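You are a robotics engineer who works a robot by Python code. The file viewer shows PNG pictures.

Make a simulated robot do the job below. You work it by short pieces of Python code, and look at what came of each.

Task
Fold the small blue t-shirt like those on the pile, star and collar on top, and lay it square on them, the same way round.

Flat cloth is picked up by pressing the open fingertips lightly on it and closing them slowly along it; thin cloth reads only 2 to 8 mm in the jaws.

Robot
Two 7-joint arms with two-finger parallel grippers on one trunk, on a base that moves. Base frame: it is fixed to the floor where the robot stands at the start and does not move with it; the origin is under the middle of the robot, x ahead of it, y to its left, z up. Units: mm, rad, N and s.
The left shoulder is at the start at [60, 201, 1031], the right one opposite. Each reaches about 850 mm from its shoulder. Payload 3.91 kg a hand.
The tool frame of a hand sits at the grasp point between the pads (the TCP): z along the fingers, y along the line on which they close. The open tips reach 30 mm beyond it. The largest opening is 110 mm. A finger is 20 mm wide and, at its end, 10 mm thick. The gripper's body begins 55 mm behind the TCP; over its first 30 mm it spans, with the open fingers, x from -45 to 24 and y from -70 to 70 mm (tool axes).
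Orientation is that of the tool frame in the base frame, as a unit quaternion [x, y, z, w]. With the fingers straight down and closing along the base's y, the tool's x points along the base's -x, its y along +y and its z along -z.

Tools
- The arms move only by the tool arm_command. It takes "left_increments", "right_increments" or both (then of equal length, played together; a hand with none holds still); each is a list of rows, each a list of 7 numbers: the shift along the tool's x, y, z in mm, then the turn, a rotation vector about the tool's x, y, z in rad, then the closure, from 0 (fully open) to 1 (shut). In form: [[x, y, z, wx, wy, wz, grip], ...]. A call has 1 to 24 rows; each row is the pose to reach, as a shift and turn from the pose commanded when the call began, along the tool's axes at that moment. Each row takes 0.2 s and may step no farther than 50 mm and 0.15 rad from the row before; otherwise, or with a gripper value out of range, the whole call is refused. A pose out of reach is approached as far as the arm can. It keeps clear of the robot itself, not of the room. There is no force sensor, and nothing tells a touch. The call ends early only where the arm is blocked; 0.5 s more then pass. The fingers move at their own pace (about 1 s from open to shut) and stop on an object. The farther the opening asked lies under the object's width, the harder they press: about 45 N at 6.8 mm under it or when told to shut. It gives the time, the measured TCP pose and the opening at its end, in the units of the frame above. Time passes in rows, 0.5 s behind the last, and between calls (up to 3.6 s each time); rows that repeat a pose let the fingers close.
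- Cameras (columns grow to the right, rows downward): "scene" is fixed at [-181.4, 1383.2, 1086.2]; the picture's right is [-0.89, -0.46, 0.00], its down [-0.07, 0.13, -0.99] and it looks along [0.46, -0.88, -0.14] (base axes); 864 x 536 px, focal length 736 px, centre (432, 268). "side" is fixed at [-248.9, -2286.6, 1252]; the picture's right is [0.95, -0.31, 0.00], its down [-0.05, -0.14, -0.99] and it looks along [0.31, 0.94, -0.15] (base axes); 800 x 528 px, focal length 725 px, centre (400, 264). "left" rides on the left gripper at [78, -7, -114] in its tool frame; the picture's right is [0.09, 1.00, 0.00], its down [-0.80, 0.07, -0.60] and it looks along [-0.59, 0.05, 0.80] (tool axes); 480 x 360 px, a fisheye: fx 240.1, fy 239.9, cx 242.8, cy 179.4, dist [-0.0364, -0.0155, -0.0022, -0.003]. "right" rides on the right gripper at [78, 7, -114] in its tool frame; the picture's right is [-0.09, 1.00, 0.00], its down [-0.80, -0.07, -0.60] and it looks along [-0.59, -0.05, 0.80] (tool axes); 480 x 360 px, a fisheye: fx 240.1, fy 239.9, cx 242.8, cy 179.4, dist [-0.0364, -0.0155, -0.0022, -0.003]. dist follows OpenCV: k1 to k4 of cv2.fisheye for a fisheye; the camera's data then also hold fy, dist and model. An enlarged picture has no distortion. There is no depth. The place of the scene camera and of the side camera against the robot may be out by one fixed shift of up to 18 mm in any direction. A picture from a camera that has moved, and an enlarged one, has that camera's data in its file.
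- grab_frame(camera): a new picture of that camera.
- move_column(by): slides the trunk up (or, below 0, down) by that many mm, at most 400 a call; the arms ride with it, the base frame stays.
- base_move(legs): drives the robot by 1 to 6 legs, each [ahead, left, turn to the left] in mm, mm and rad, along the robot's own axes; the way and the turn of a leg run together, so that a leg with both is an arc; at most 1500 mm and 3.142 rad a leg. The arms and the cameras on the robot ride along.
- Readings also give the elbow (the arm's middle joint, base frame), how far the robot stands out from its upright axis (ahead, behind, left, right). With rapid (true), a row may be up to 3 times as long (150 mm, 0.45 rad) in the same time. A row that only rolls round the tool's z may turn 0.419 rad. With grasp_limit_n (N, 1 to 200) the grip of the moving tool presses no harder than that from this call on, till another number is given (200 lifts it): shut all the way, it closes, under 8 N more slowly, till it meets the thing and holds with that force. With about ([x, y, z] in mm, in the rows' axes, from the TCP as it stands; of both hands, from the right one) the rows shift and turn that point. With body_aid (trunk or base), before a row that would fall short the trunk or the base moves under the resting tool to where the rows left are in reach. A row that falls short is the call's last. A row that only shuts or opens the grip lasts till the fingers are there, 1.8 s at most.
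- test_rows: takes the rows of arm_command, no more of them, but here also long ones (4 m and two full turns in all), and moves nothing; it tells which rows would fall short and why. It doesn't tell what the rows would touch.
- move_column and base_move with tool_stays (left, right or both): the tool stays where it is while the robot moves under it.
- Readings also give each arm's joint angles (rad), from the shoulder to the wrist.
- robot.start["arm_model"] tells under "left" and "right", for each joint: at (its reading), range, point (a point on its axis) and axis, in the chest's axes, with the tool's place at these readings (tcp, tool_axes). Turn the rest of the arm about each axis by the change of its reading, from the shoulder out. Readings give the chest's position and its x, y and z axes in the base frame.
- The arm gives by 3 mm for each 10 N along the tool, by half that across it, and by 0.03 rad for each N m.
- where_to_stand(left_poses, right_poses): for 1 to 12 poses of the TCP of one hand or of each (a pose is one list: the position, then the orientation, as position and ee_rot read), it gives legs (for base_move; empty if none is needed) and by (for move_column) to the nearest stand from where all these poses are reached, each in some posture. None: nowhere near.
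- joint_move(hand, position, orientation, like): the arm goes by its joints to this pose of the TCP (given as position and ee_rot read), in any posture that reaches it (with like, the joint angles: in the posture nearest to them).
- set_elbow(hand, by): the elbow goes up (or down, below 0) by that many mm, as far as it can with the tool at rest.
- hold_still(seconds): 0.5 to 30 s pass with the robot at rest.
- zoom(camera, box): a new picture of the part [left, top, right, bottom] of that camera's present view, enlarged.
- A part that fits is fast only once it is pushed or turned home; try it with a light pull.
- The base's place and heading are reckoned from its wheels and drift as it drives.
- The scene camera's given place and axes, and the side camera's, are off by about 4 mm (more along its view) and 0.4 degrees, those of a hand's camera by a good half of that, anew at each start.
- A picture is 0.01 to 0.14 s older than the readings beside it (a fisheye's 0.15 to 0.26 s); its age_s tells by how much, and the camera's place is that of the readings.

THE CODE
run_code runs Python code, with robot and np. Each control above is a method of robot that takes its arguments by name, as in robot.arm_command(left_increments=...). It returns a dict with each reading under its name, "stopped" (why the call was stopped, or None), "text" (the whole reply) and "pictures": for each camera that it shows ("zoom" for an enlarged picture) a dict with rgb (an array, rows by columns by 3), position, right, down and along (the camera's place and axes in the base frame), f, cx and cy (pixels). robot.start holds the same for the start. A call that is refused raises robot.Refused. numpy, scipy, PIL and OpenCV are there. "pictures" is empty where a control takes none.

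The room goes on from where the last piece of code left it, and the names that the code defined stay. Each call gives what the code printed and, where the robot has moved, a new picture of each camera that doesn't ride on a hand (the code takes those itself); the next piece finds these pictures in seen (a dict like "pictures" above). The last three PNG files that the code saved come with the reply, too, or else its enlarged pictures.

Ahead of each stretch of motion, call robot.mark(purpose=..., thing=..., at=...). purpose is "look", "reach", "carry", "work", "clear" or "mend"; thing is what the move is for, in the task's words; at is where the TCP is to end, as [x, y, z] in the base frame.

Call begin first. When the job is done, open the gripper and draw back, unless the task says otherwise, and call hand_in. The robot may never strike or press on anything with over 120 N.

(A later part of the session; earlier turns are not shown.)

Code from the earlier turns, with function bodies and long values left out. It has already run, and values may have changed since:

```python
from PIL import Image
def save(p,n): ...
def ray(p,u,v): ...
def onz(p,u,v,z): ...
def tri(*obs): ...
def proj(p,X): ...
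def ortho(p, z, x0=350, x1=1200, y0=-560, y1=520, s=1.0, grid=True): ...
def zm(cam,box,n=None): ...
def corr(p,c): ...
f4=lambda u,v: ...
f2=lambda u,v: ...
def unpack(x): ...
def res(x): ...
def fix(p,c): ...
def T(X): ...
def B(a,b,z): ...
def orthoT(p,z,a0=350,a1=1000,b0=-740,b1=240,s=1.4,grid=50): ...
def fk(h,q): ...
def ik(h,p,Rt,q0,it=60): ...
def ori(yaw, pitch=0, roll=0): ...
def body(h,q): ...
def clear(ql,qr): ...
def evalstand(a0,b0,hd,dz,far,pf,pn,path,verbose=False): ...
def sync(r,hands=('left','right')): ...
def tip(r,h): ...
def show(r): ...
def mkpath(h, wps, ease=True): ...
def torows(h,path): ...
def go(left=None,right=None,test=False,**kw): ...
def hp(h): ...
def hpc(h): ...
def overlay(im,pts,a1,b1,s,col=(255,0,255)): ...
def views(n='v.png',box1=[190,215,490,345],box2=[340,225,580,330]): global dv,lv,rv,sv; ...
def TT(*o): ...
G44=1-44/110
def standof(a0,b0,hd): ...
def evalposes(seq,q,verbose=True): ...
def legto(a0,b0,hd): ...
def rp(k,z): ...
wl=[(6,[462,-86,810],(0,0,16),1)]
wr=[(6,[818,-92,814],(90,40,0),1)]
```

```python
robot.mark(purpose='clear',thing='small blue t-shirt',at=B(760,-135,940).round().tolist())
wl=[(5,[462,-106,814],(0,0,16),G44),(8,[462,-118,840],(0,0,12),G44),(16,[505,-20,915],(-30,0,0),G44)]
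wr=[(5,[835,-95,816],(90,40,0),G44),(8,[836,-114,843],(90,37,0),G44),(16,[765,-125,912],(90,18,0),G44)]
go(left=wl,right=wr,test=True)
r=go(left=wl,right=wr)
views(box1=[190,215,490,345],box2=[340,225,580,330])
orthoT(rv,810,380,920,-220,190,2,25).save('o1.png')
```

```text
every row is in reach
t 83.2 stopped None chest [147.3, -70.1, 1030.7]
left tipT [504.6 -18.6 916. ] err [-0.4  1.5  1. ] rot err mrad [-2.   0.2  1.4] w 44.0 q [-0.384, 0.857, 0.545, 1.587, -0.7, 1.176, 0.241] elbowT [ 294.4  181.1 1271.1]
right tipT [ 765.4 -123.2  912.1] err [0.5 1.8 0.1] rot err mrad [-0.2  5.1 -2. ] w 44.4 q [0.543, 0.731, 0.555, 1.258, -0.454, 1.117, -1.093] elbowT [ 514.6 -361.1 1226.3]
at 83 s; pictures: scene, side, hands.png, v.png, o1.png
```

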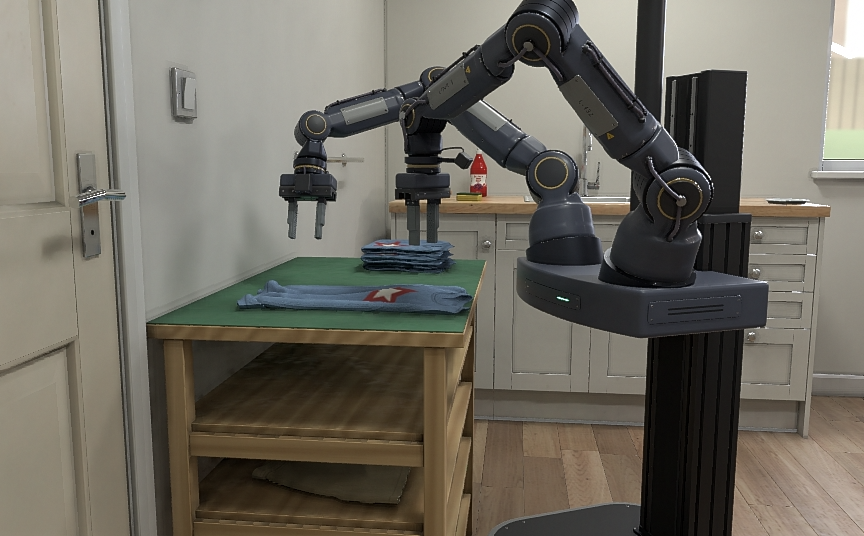

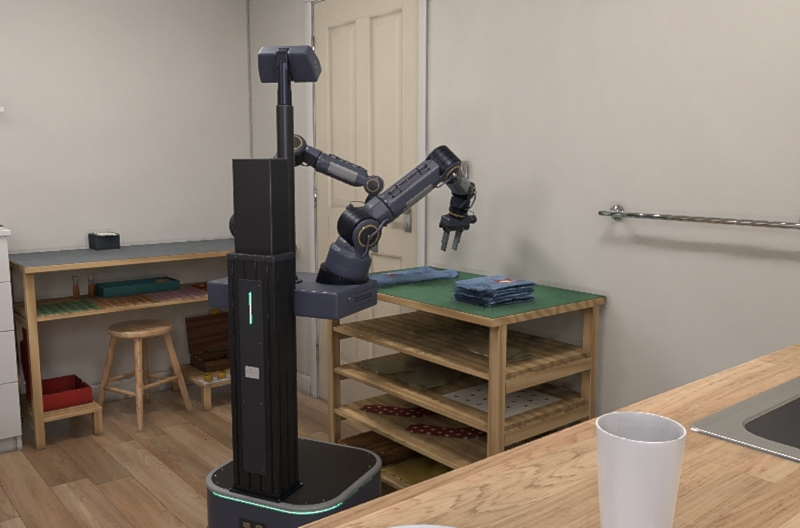

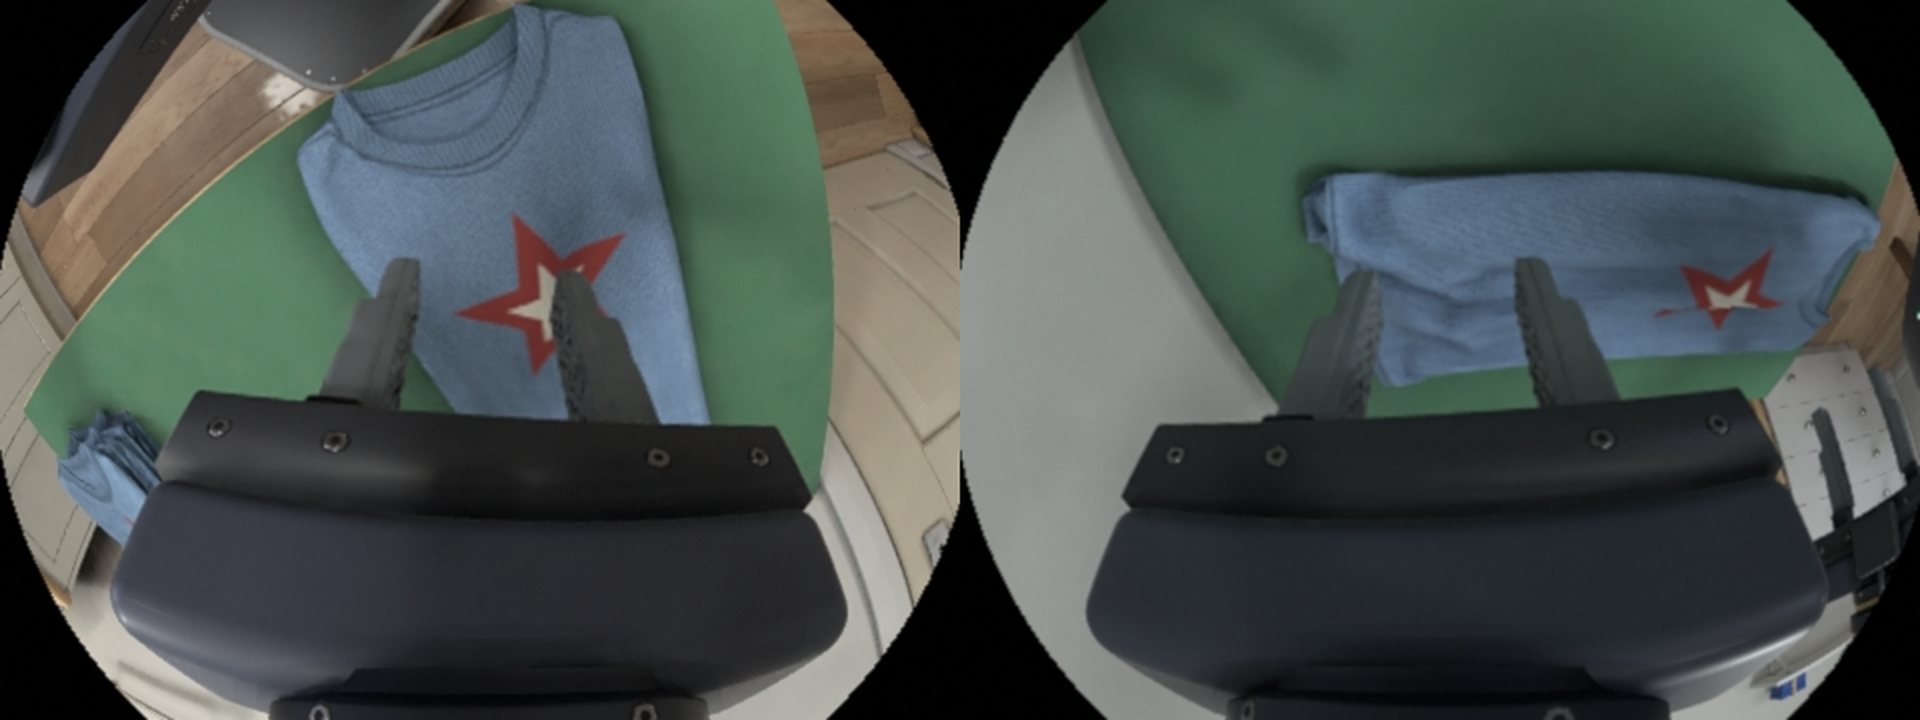

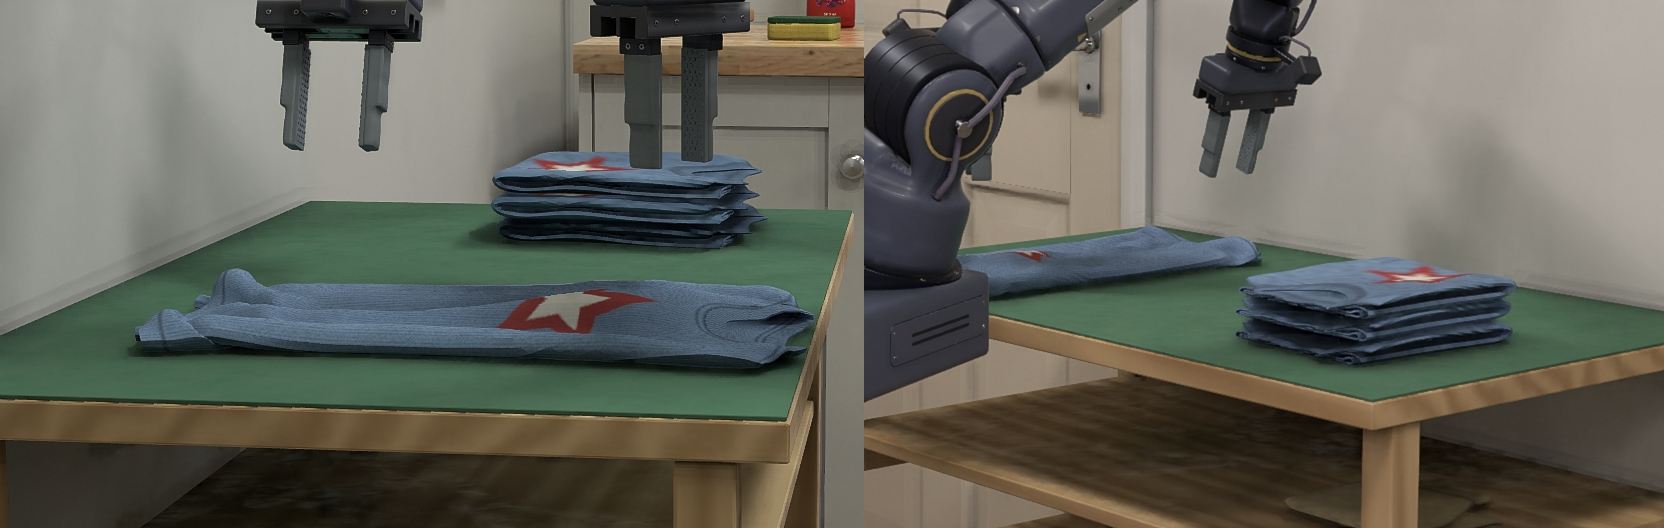

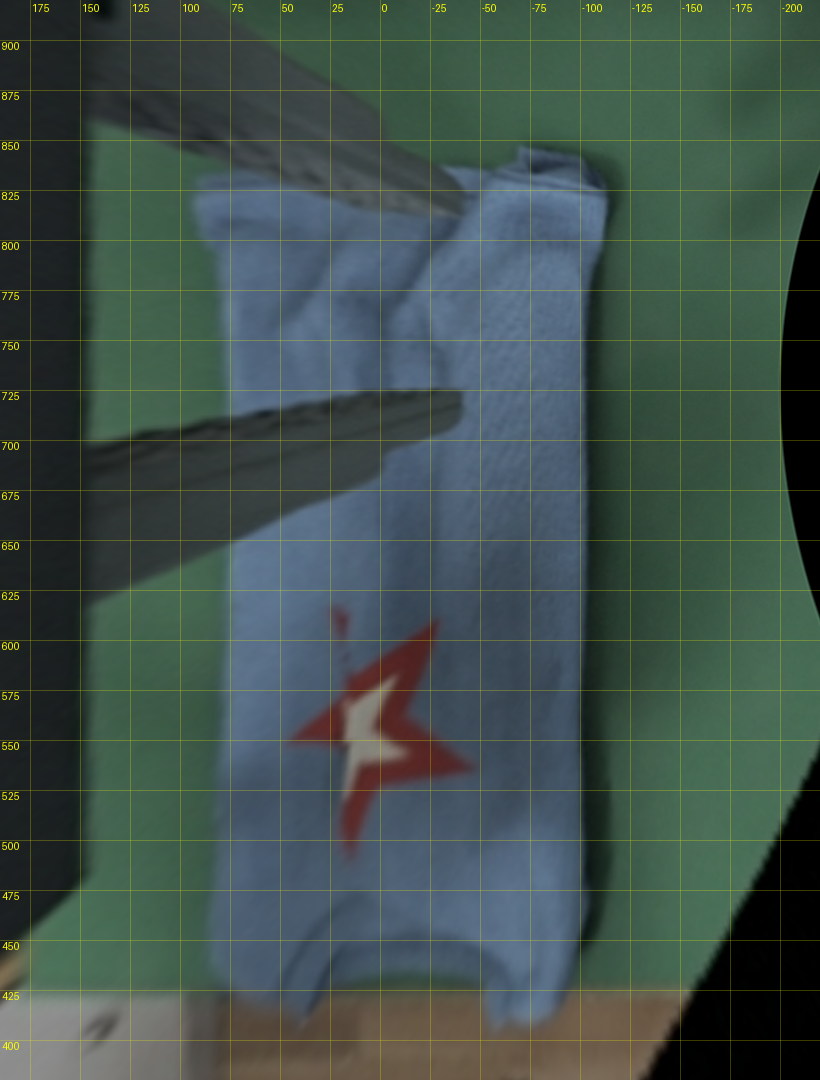

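```python
orthoT(lv,810,380,700,-160,140,3.2,25).save('o2.png')
for n,a,b in[('apex',(513,210),(1783,303)),('R tip',(456,314),(1772,248)),('L tip',(627,233),(1719,330)),('LR',(535,377),(1680,266)),('collar R',(338,92),(1878,245))]:
    print(n,TT((lv,a[0]/2,a[1]/2),(rv,(b[0]-960)/2,b[1]/2)))
print('apex',TT((lv,513/2,105),(sv,657,300)),'L tip',TT((lv,627/2,233/2),(sv,585,334)),'LL',TT((rv,(1653-960)/2,315/2),(sv,497,328)))
print('hump',TT((rv,(1365-960)/2,240/2),(sv,234,269)))
e1=zm('scene',[225,265,345,325],'e1.png');e2=zm('side',[375,250,475,300],'e2.png')
```

```text
apex (array([512.7,  -7. , 828. ]), [0.4, 0.4])
R tip (array([554.3, -62. , 828.5]), [1.6, 1.6])
L tip (array([552.5,  43.7, 814.4]), [2.1, 2.1])
LR (array([619.4, -39.4, 823. ]), [1.5, 1.5])
collar R (array([413.4, -63.5, 816.5]), [4.6, 4.6])
apex (array([512.2,  -7.3, 827.9]), [0.3, 0.3]) L tip (array([552.4,  45.1, 814.9]), [1.4, 1.4]) LL (array([615.6,  21.8, 811.2]), [2.8, 2.8])
hump (array([814.8, -75.6, 828. ]), [7.0, 7.0])
at 83 s; pictures: o2.png, e1.png, e2.png
```

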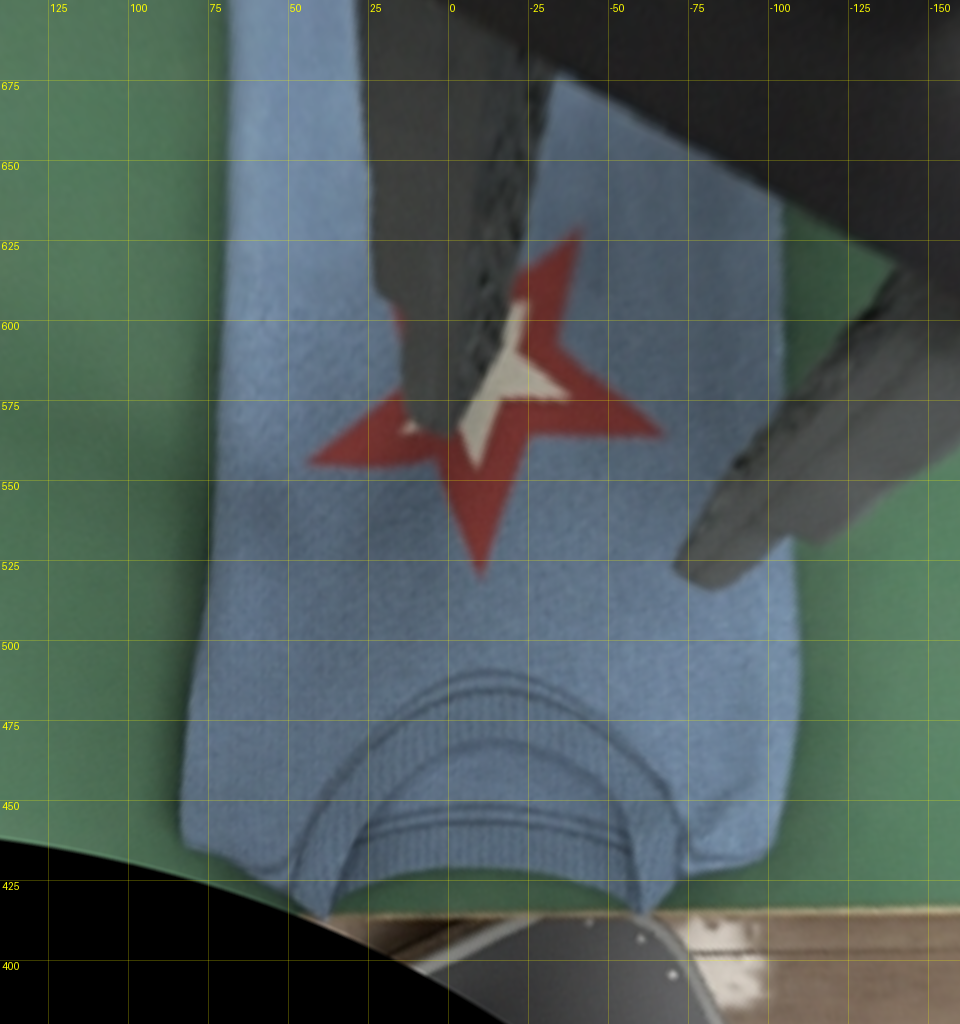

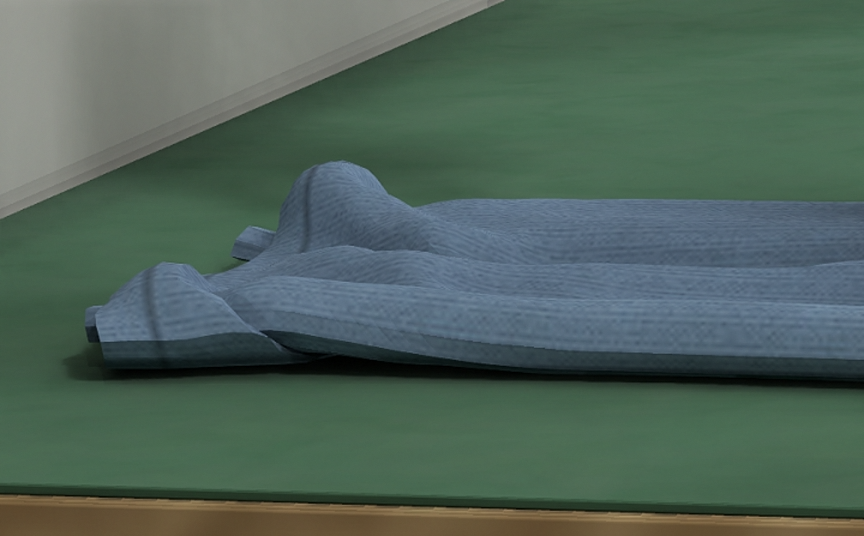

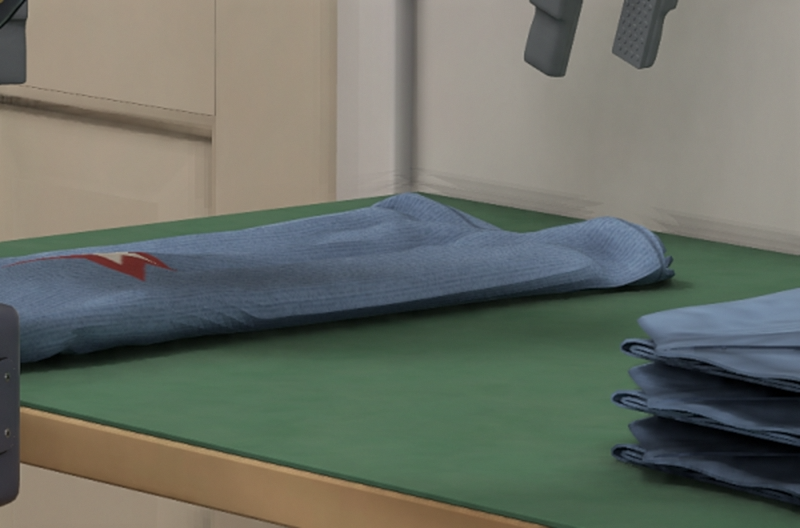

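```python
q={h:np.array(r[h+'_joint angles']) for h in('left','right')}
Sc=(np.array(r['chest position']),np.array(r['chest axes']).T);S3=standof(131,-310,0)
def pair(a,b,z,lean=7,back=0,half=78,yaw=0):
    s_,c2=np.sin(np.radians(yaw)),np.cos(np.radians(yaw))
    return ([a-half*s_,b+half*c2,z],(-90+yaw,lean,-back)),([a+half*s_,b-half*c2,z],(90+yaw,lean,back))
seq=[(Sc,([560,50,905],(-60,4,0)),([700,-115,900],(90,12,0))),(Sc,*pair(633,-17,880)),(standof(121,-214,13),*pair(633,-17,880)),(S3,*pair(633,-17,880)),(S3,*pair(633,-17,805)),(S3,*pair(545,-17,950)),(S3,*pair(470,-17,1060)),(S3,*pair(460,-260,1075)),(S3,*pair(460,-502,1050)),(S3,*pair(580,-502,950,back=8)),(S3,*pair(692,-502,872,back=15)),(S3,*pair(715,-502,900,back=10))]
evalposes(seq,q);
```

```text
([560, 50, 905], (-60, 4, 0)) ([700, -115, 900], (90, 12, 0)) clear 117 err [0, 0] d [489, 470] [-0.2, 0.9, 0.6, 1.4, -0.8, 1.2, -0.5] [0.5, 0.6, 0.5, 1.5, -0.5, 1.0, -0.9]
([np.float64(633.0), np.float64(61.0), 880], (-90, 7, 0)) ([np.float64(633.0), np.float64(-95.0), 880], (90, 7, 0)) clear 80 err [0, 0] d [564, 416] [-0.2, 1.2, 0.7, 1.0, -0.9, 1.4, -1.1] [0.3, 0.6, 0.5, 1.8, -0.6, 0.9, -0.7]
([np.float64(633.0), np.float64(61.0), 880], (-90, 7, 0)) ([np.float64(633.0), np.float64(-95.0), 880], (90, 7, 0)) clear 80 err [0, 0] d [516, 500] [0.3, 0.9, 0.7, 1.3, -0.8, 1.3, -1.2] [-0.1, 0.9, 0.5, 1.4, -0.7, 1.1, -0.5]
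([np.float64(633.0), np.float64(61.0), 880], (-90, 7, 0)) ([np.float64(633.0), np.float64(-95.0), 880], (90, 7, 0)) clear 80 err [0, 0] d [493, 595] [0.8, 0.7, 0.7, 1.4, -0.7, 1.2, -1.5] [-0.5, 1.3, 0.5, 0.8, -0.7, 1.3, -0.6]
([np.float64(633.0), np.float64(61.0), 805], (-90, 7, 0)) ([np.float64(633.0), np.float64(-95.0), 805], (90, 7, 0)) clear 80 err [0, 0] d [486, 590] [0.8, 0.8, 0.7, 1.5, -0.8, 1.1, -1.5] [-0.5, 1.4, 0.5, 0.9, -0.8, 1.2, -0.5]
([np.float64(545.0), np.float64(61.0), 950], (-90, 7, 0)) ([np.float64(545.0), np.float64(-95.0), 950], (90, 7, 0)) clear 80 err [0, 0] d [435, 548] [1.0, 0.4, 0.9, 1.7, -0.5, 1.2, -1.6] [-0.6, 1.1, 0.6, 1.1, -0.7, 1.3, -0.4]
([np.float64(470.0), np.float64(61.0), 1060], (-90, 7, 0)) ([np.float64(470.0), np.float64(-95.0), 1060], (90, 7, 0)) clear 80 err [0, 0] d [432, 546] [1.3, -0.1, 0.9, 1.7, -0.2, 1.4, -1.9] [-0.7, 0.9, 0.7, 1.1, -0.6, 1.5, -0.2]
([np.float64(460.0), np.float64(-182.0), 1075], (-90, 7, 0)) ([np.float64(460.0), np.float64(-338.0), 1075], (90, 7, 0)) clear 80 err [0, 0] d [390, 414] [1.3, -0.4, 1.5, 1.9, 0.1, 1.4, -1.5] [-0.0, 0.3, 0.8, 1.8, -0.4, 1.4, -0.6]
([np.float64(460.0), np.float64(-424.0), 1050], (-90, 7, 0)) ([np.float64(460.0), np.float64(-580.0), 1050], (90, 7, 0)) clear 80 err [0, 0] d [468, 383] [1.5, -0.8, 2.0, 1.5, 0.5, 1.4, -1.1] [0.5, -0.1, 0.4, 1.9, -0.2, 1.3, -1.6]
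([np.float64(580.0), np.float64(-424.0), 950], (-90, 7, -8)) ([np.float64(580.0), np.float64(-580.0), 950], (90, 7, 8)) clear 80 err [0, 0] d [533, 460] [2.0, -1.1, 2.2, 1.2, 0.7, 1.4, -1.3] [0.4, 0.5, 0.5, 1.6, -0.4, 1.3, -1.4]
([np.float64(692.0), np.float64(-424.0), 872], (-90, 7, -15)) ([np.float64(692.0), np.float64(-580.0), 872], (90, 7, 15)) clear 20 err [135, 0] d [623, 575] [2.2, -1.4, 2.0, 0.6, 1.0, 1.7, -1.3] [0.3, 1.0, 0.4, 1.0, -0.5, 1.5, -1.4]
([np.float64(715.0), np.float64(-424.0), 900], (-90, 7, -10)) ([np.float64(715.0), np.float64(-580.0), 900], (90, 7, 10)) clear 14 err [140, 0] d [629, 583] [2.2, -1.4, 1.9, 0.5, 1.1, 1.7, -1.3] [0.3, 0.9, 0.4, 0.9, -0.5, 1.5, -1.4]
at 83 s; pictures: none, as the robot has not moved
```

```python
G56=1-56/110
Lp,Rp=pair(633,-17,878)
wl=[(12,*Lp,G56)];wr=[(12,*Rp,G56)]
go(left=wl,right=wr,test=True)
robot.mark(purpose='reach',thing='small blue t-shirt',at=B(633,65,908).round().tolist())
r=go(left=wl,right=wr)
leg=legto(131,-310,0);print(leg)
r=robot.base_move(legs=[leg],tool_stays='both');sync(r);show(r);print(T(r['chest position']),r['chest axes'])
views()
orthoT(lv,806,400,880,-160,200,2.2,25).save('o1.png')
orthoT(rv,806,400,880,-260,100,2.2,25).save('o2.png')
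Image.fromarray(np.hstack([lv['rgb'],rv['rgb']])).resize((1920,720),Image.LANCZOS).save('hands.png')
```

```text
every row is in reach
t 86.4 stopped None chest [147.7, -70.7, 1030.9]
left tipT [630.8  61.3 877.3] err [-2.3  0.5 -0.7] rot err mrad [-2.2 -4.9 -0.6] w 56.0 q [-0.147, 1.18, 0.712, 1.073, -0.857, 1.333, -1.143] elbowT [ 349.6  223.5 1169.4]
right tipT [632.5 -93.8 876.5] err [-0.6  1.2 -1.5] rot err mrad [ 2.  -2.2 -2.6] w 55.4 q [0.335, 0.56, 0.436, 1.772, -0.618, 0.895, -0.679] elbowT [ 473.2 -336.3 1282. ]
[-25.239111171704167, -191.64178044980514, -0.45910341595348464]
t 91.0 stopped None chest [235.6, -237.6, 1031.4]
left tipT [632.5  64.9 876.3] err [0. 0. 0.] rot err mrad [0. 0. 0.] w 56.0 q [0.806, 0.689, 0.724, 1.443, -0.714, 1.189, -1.499] elbowT [ 343.1  125.5 1220.8]
right tipT [634.5 -93.1 875.5] err [0. 0. 0.] rot err mrad [0. 0. 0.] w 55.4 q [-0.525, 1.314, 0.524, 0.85, -0.714, 1.278, -0.553] elbowT [ 473.5 -385.5 1167.6]
[ 133.7 -306.7 1031.4] [[0.9323, 0.3618, -0.0023], [-0.3618, 0.9323, -0.0016], [0.0016, 0.0023, 1.0]]
at 91 s; pictures: scene, side, o1.png, o2.png, hands.png
```

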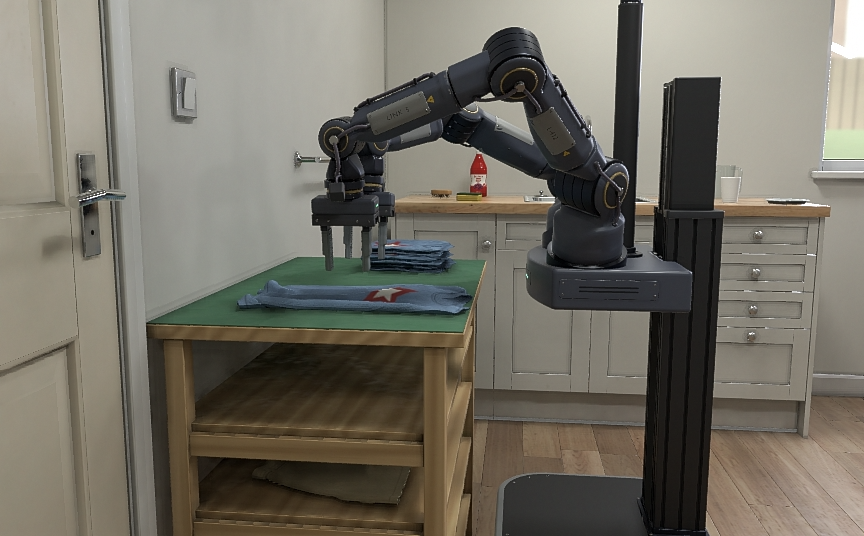

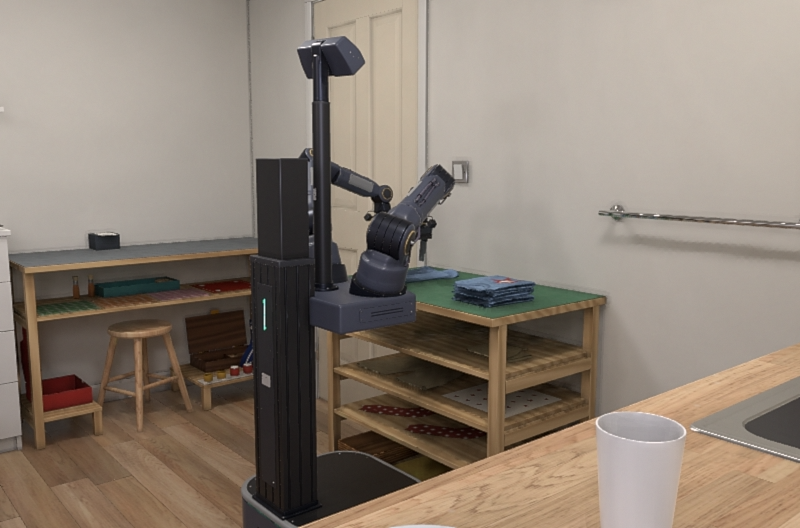

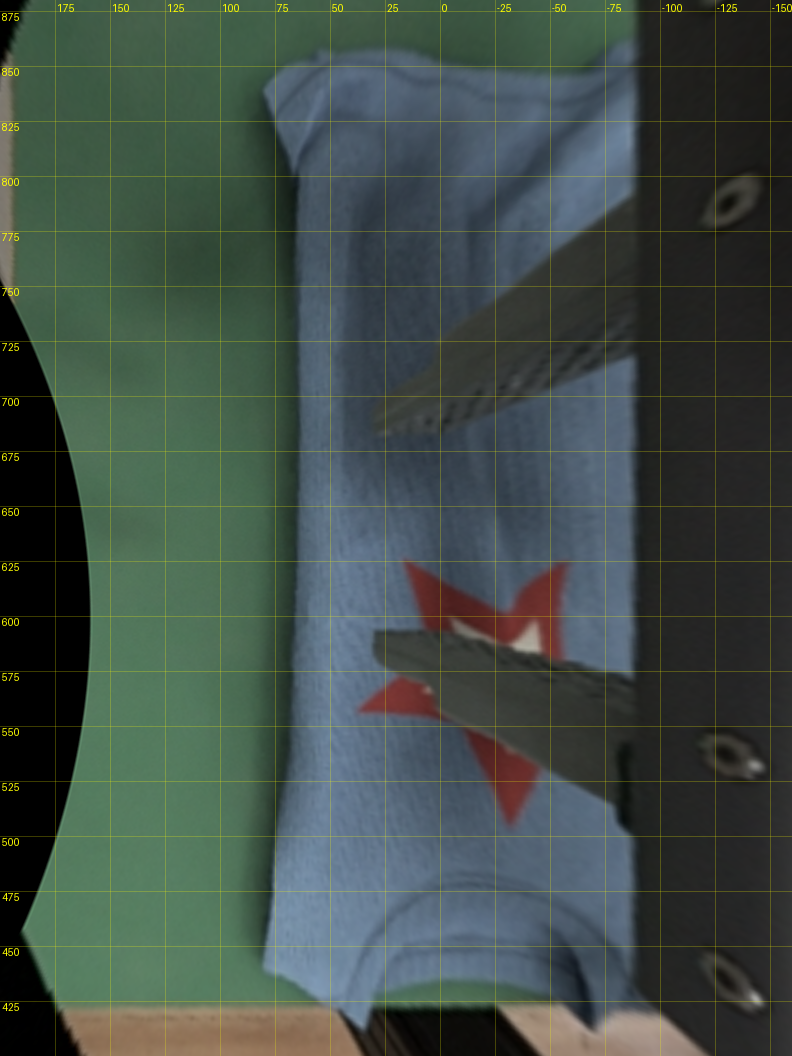

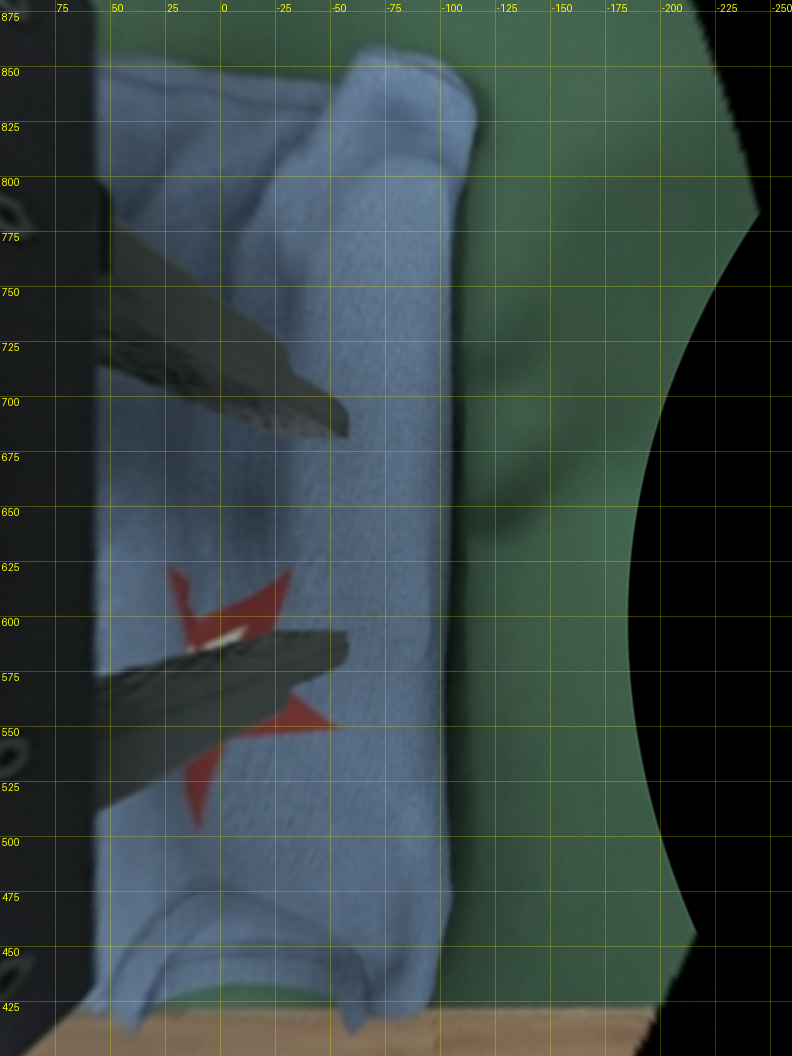

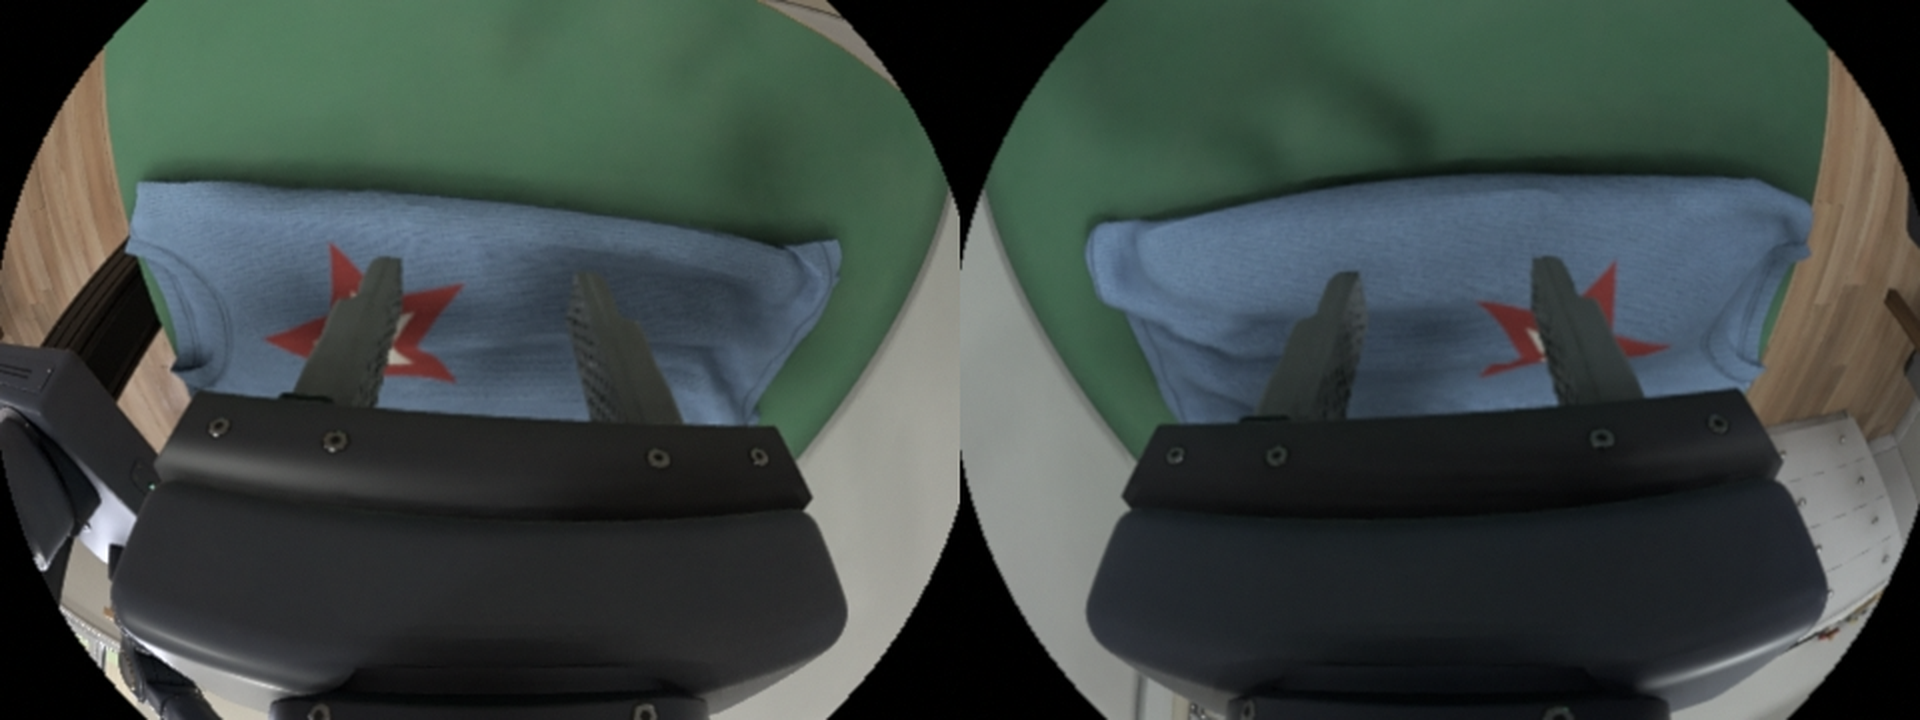

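```python
def testlong(seq):
    a={}
    for i,h in enumerate(('left','right')):
        a[h+'_increments']=torows(h,[(B(*s_[i][0])-ori(*s_[i][1])[:,2]*30,ori(*s_[i][1]),1.0) for s_ in seq])
    print(robot.test_rows(**a)['text'])
testlong([pair(638,-20,805),pair(550,-20,950),pair(490,-20,1055),pair(485,-260,1078),pair(480,-502,1060),pair(580,-502,950,back=8),pair(692,-502,872,back=12),pair(715,-502,900,back=5)])
Lp,Rp=pair(638,-20,804.5,half=79)
robot.mark(purpose='reach',thing='small blue t-shirt',at=B(638,63,835).round().tolist())
r=go(left=[(8,*Lp,G56)],right=[(8,*Rp,G56)])
views()
```

```text
every row is in reach
t 93.1 stopped None chest [235.6, -237.7, 1031.4]
left tipT [637.   57.6 805.6] err [-1.1 -1.3  1.1] rot err mrad [-2.2 -4.9 -0.6] w 56.0 q [0.785, 0.813, 0.648, 1.463, -0.791, 1.049, -1.463] elbowT [ 363.3  136.6 1190.3]
right tipT [637.5 -99.4 806.2] err [-0.4 -0.4  1.7] rot err mrad [-0.2  1.7 -2.3] w 55.2 q [-0.483, 1.401, 0.48, 0.894, -0.738, 1.143, -0.553] elbowT [ 485.7 -386.8 1139. ]
at 93 s; pictures: scene, side, hands.png, v.png
```

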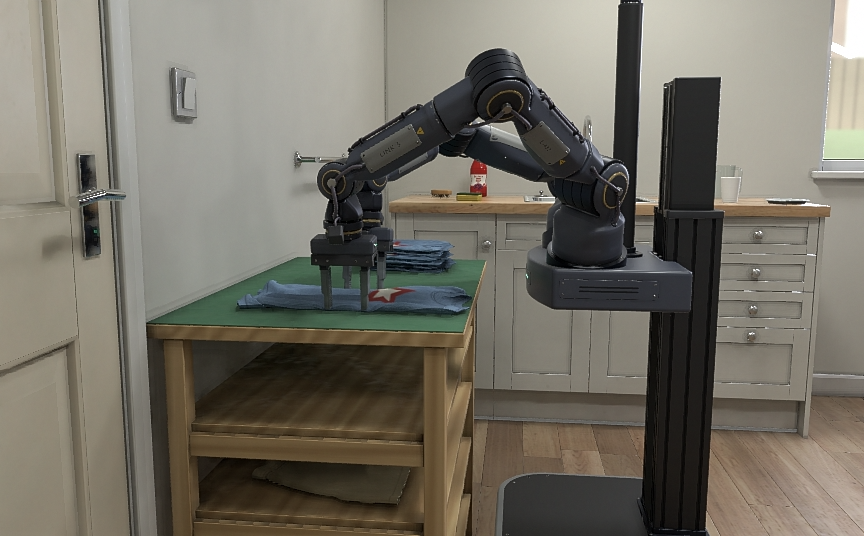

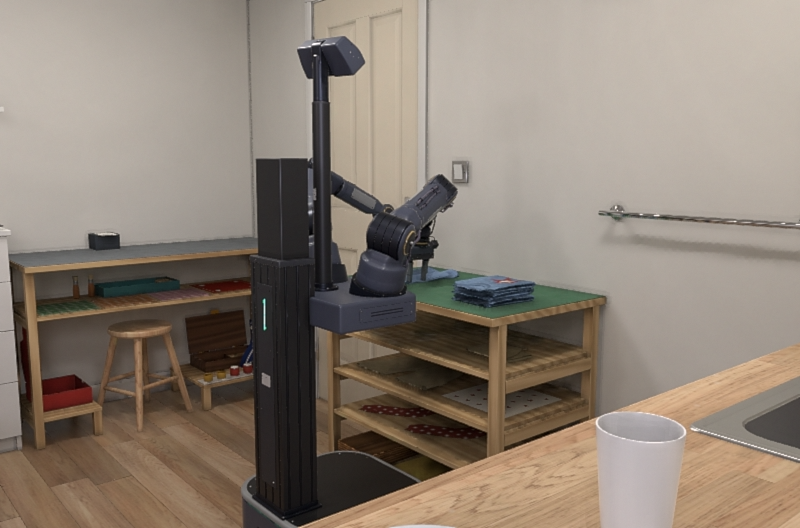

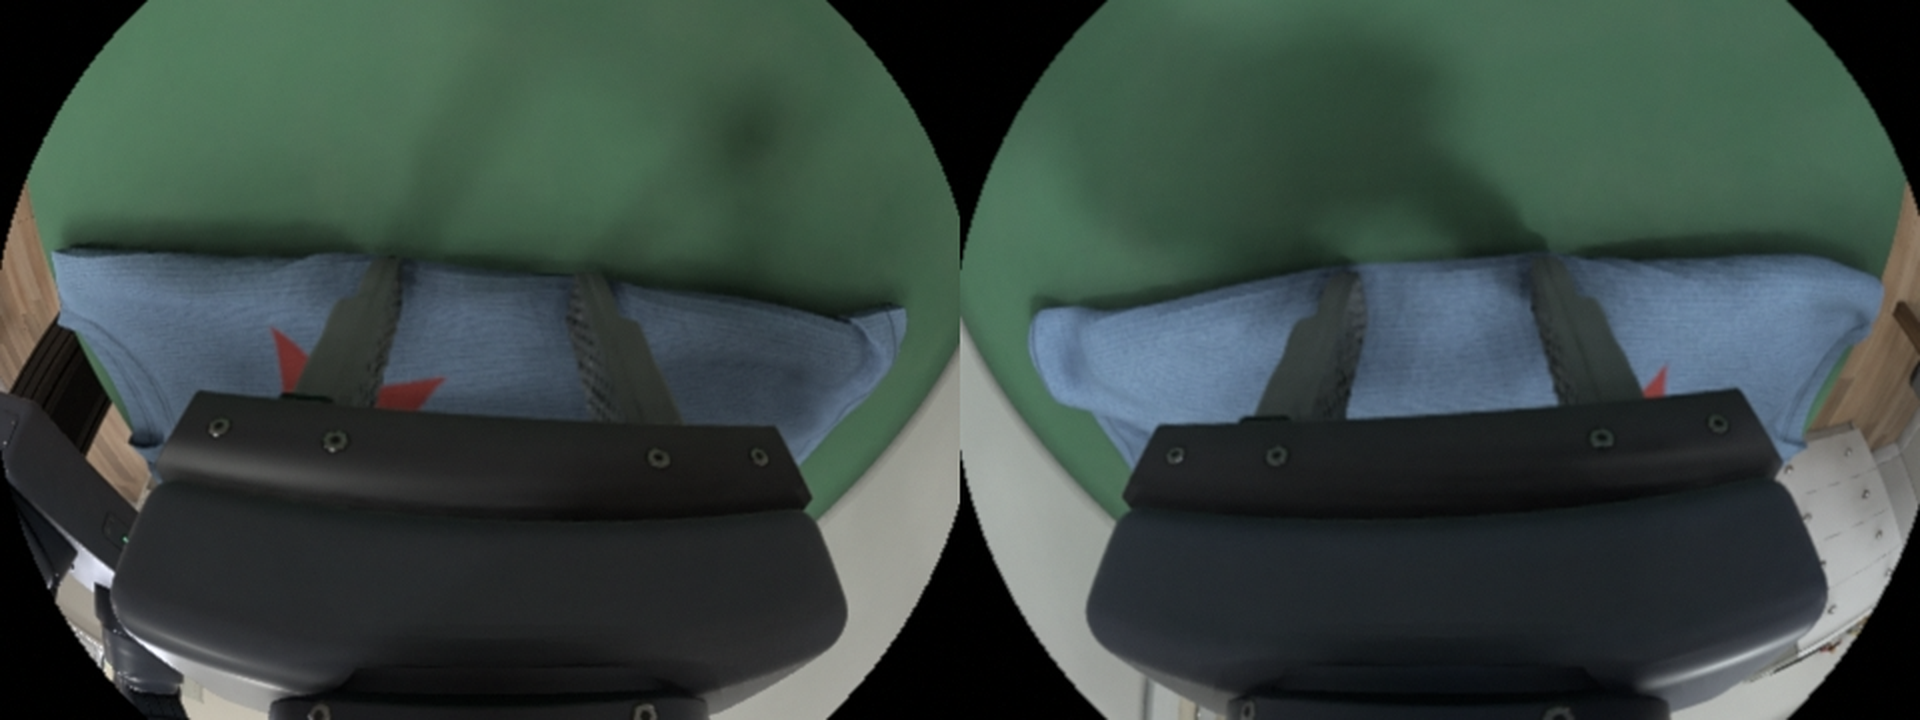

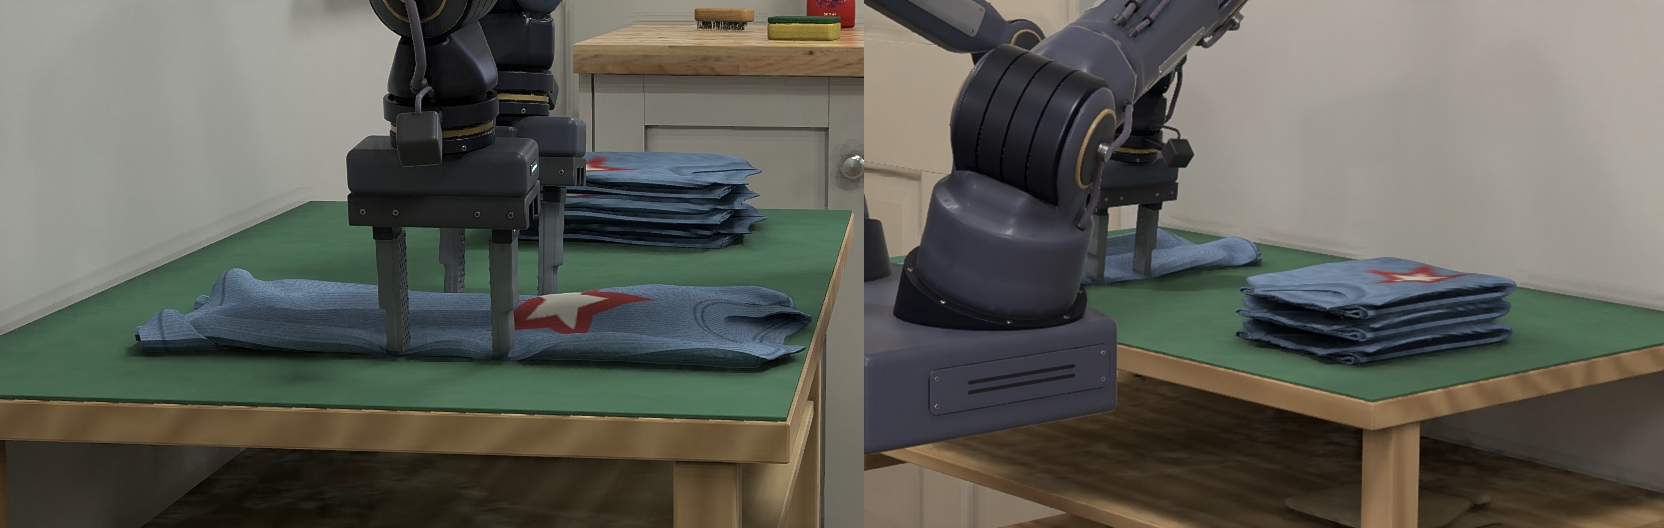

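```python
robot.mark(purpose='work',thing='small blue t-shirt',at=B(638,63,835).round().tolist())
Lp,Rp=pair(638,-20,803.4,half=79);Rp[0][2]=803.9
r=go(left=[(1,*Lp,G56),(12,*Lp,1-6/110),(14,*Lp,1)],right=[(1,*Rp,G56),(12,*Rp,1-6/110),(14,*Rp,1)])
views()
e1=zm('scene',[290,265,400,330],'e1.png')
```

```text
t 105.0 stopped None chest [235.6, -237.5, 1031.4]
left tipT [637.6  57.4 803.7] err [-0.3 -1.6  0.3] rot err mrad [-0.9  4.   0.1] w 2.1 q [0.773, 0.819, 0.639, 1.457, -0.792, 1.052, -1.457] elbowT [ 365.   132.2 1187.6]
right tipT [637.7 -99.4 805.8] err [-0.3 -0.4  1.9] rot err mrad [ 1.5  0.6 -2.4] w 2.0 q [-0.485, 1.4, 0.476, 0.895, -0.738, 1.14, -0.553] elbowT [ 483.4 -385.  1138.9]
at 108 s; pictures: scene, side, hands.png, v.png, e1.png
```

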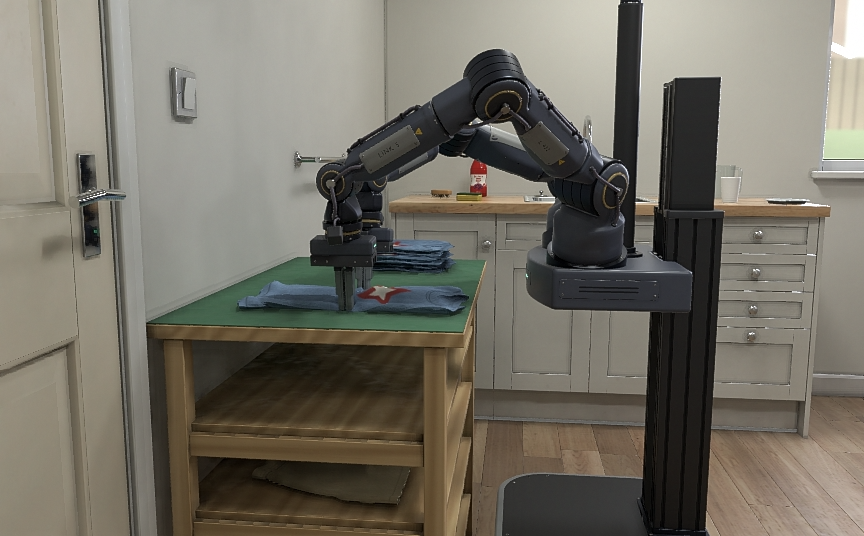

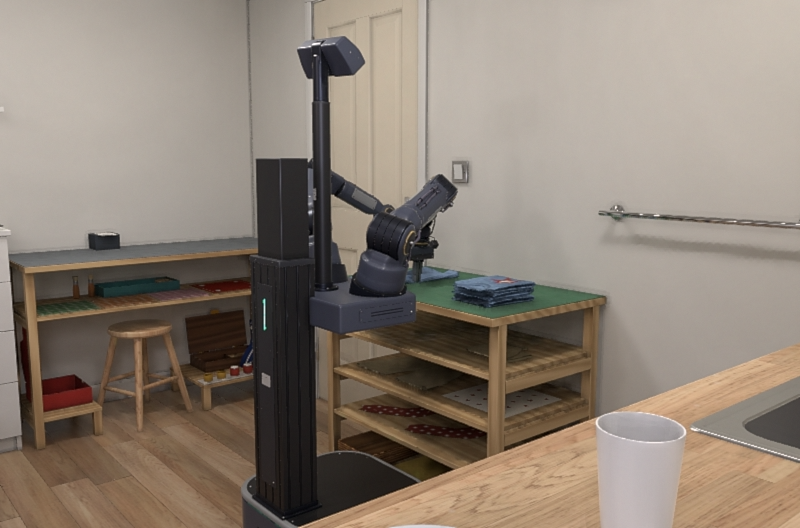

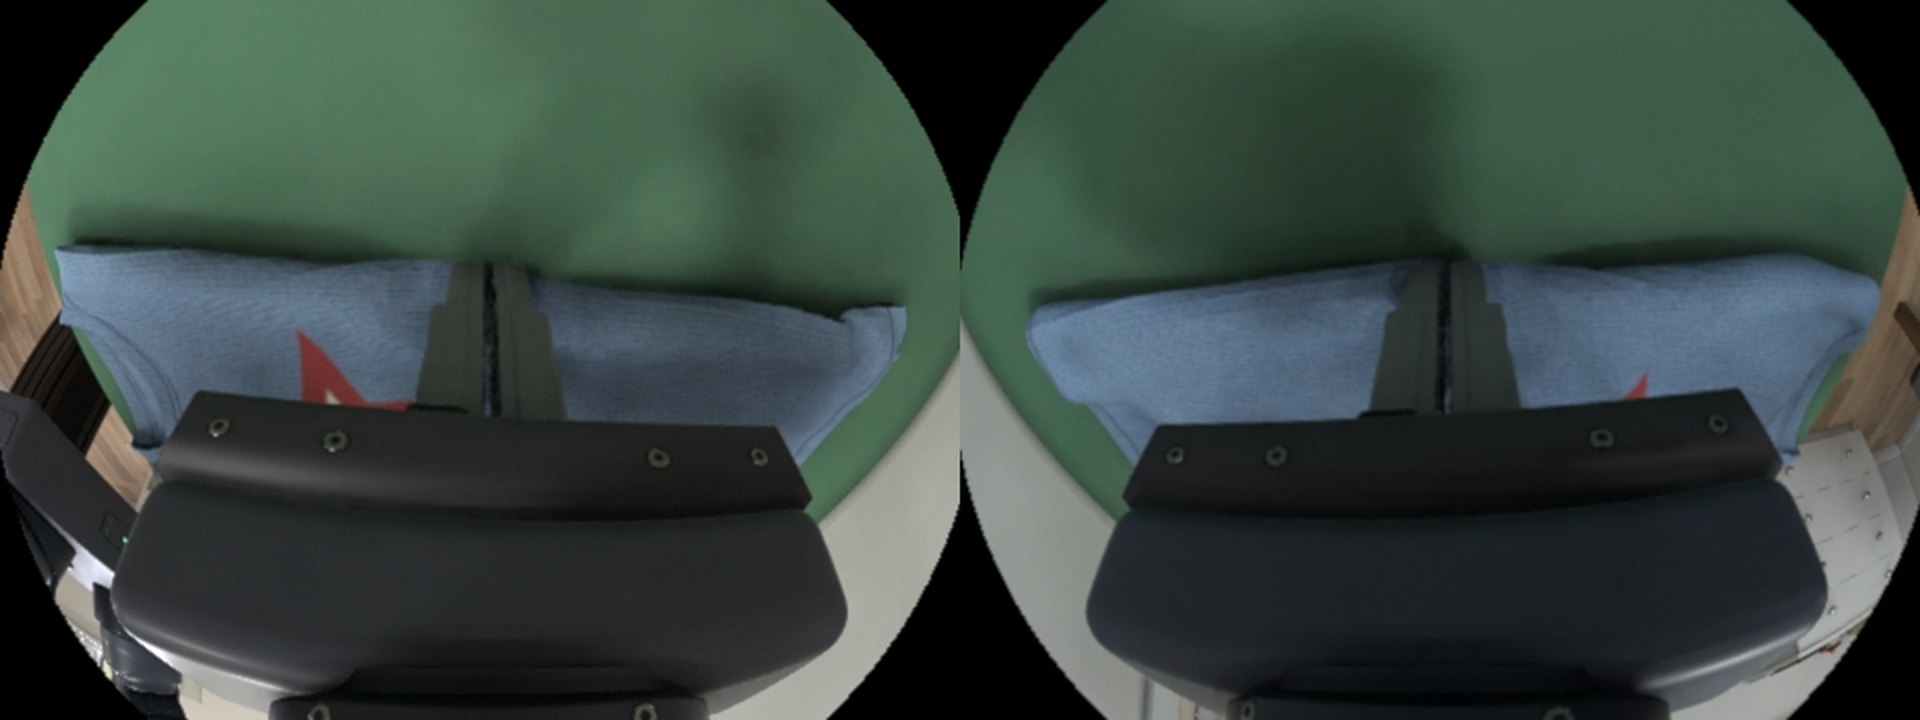

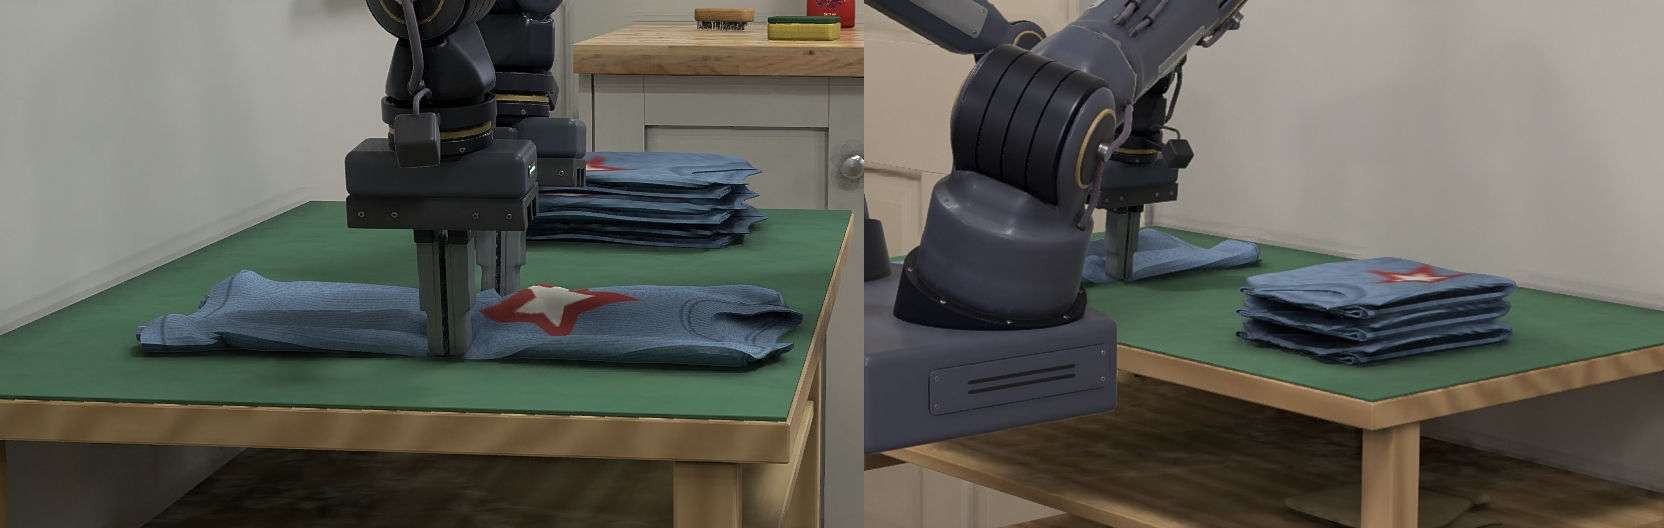

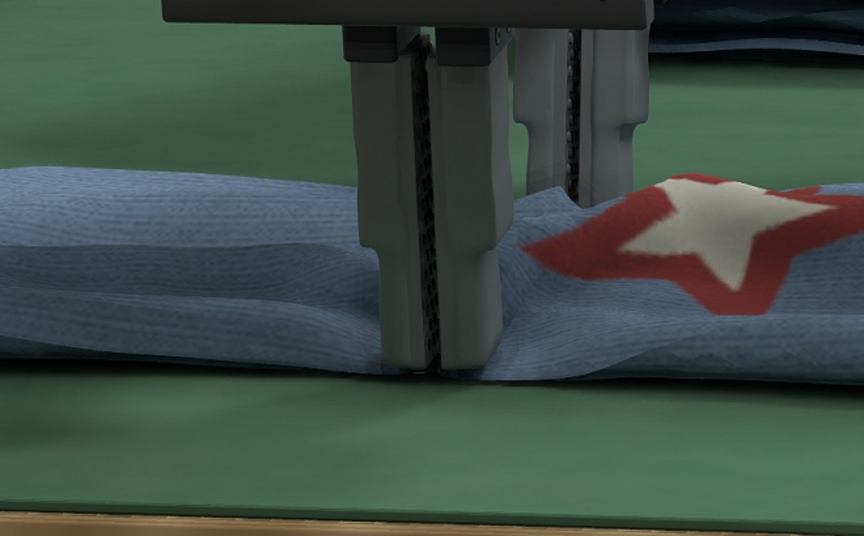

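```python
def pairx(a,b,z,half,phi,pitch=0,yaw=0):
    s_,c2=np.sin(np.radians(yaw)),np.cos(np.radians(yaw))
    return ([a-half*s_,b+half*c2,z],(yaw,pitch,-phi)),([a+half*s_,b-half*c2,z],(yaw,pitch,phi))
G36=1-36/110
Lp,Rp=pair(638,-20,804.3,half=79);Rp[0][2]=804.8
Lu,Ru=pair(638,-20,832,half=84)
Lh,Rh=pairx(618,-20,845,84,9)
wl=[(6,*Lp,1-40/110),(9,*Lu,1-40/110),(15,[628,92,850],(-45,6,-6),G36),(22,*Lh,G36)]
wr=[(6,*Rp,1-40/110),(9,*Ru,1-40/110),(15,[628,-132,850],(45,6,6),G36),(22,*Rh,G36)]
go(left=wl,right=wr,test=True)
testlong([(Lu,Ru),((wl[2][1],wl[2][2]),(wr[2][1],wr[2][2])),(Lh,Rh),pairx(618,-20,801,71,6.5),pairx(618,-20,801,63,11),pairx(618,-20,801,56,16),pairx(590,-20,870,60,45),pairx(490,-20,1055,62,60),pairx(480,-260,1078,62,60),pairx(480,-502,1060,62,60),pairx(690,-502,875,62,62),pairx(690,-502,900,120,62)])
```

```text
every row is in reach
every row is in reach
at 108 s; pictures: scene, side
```

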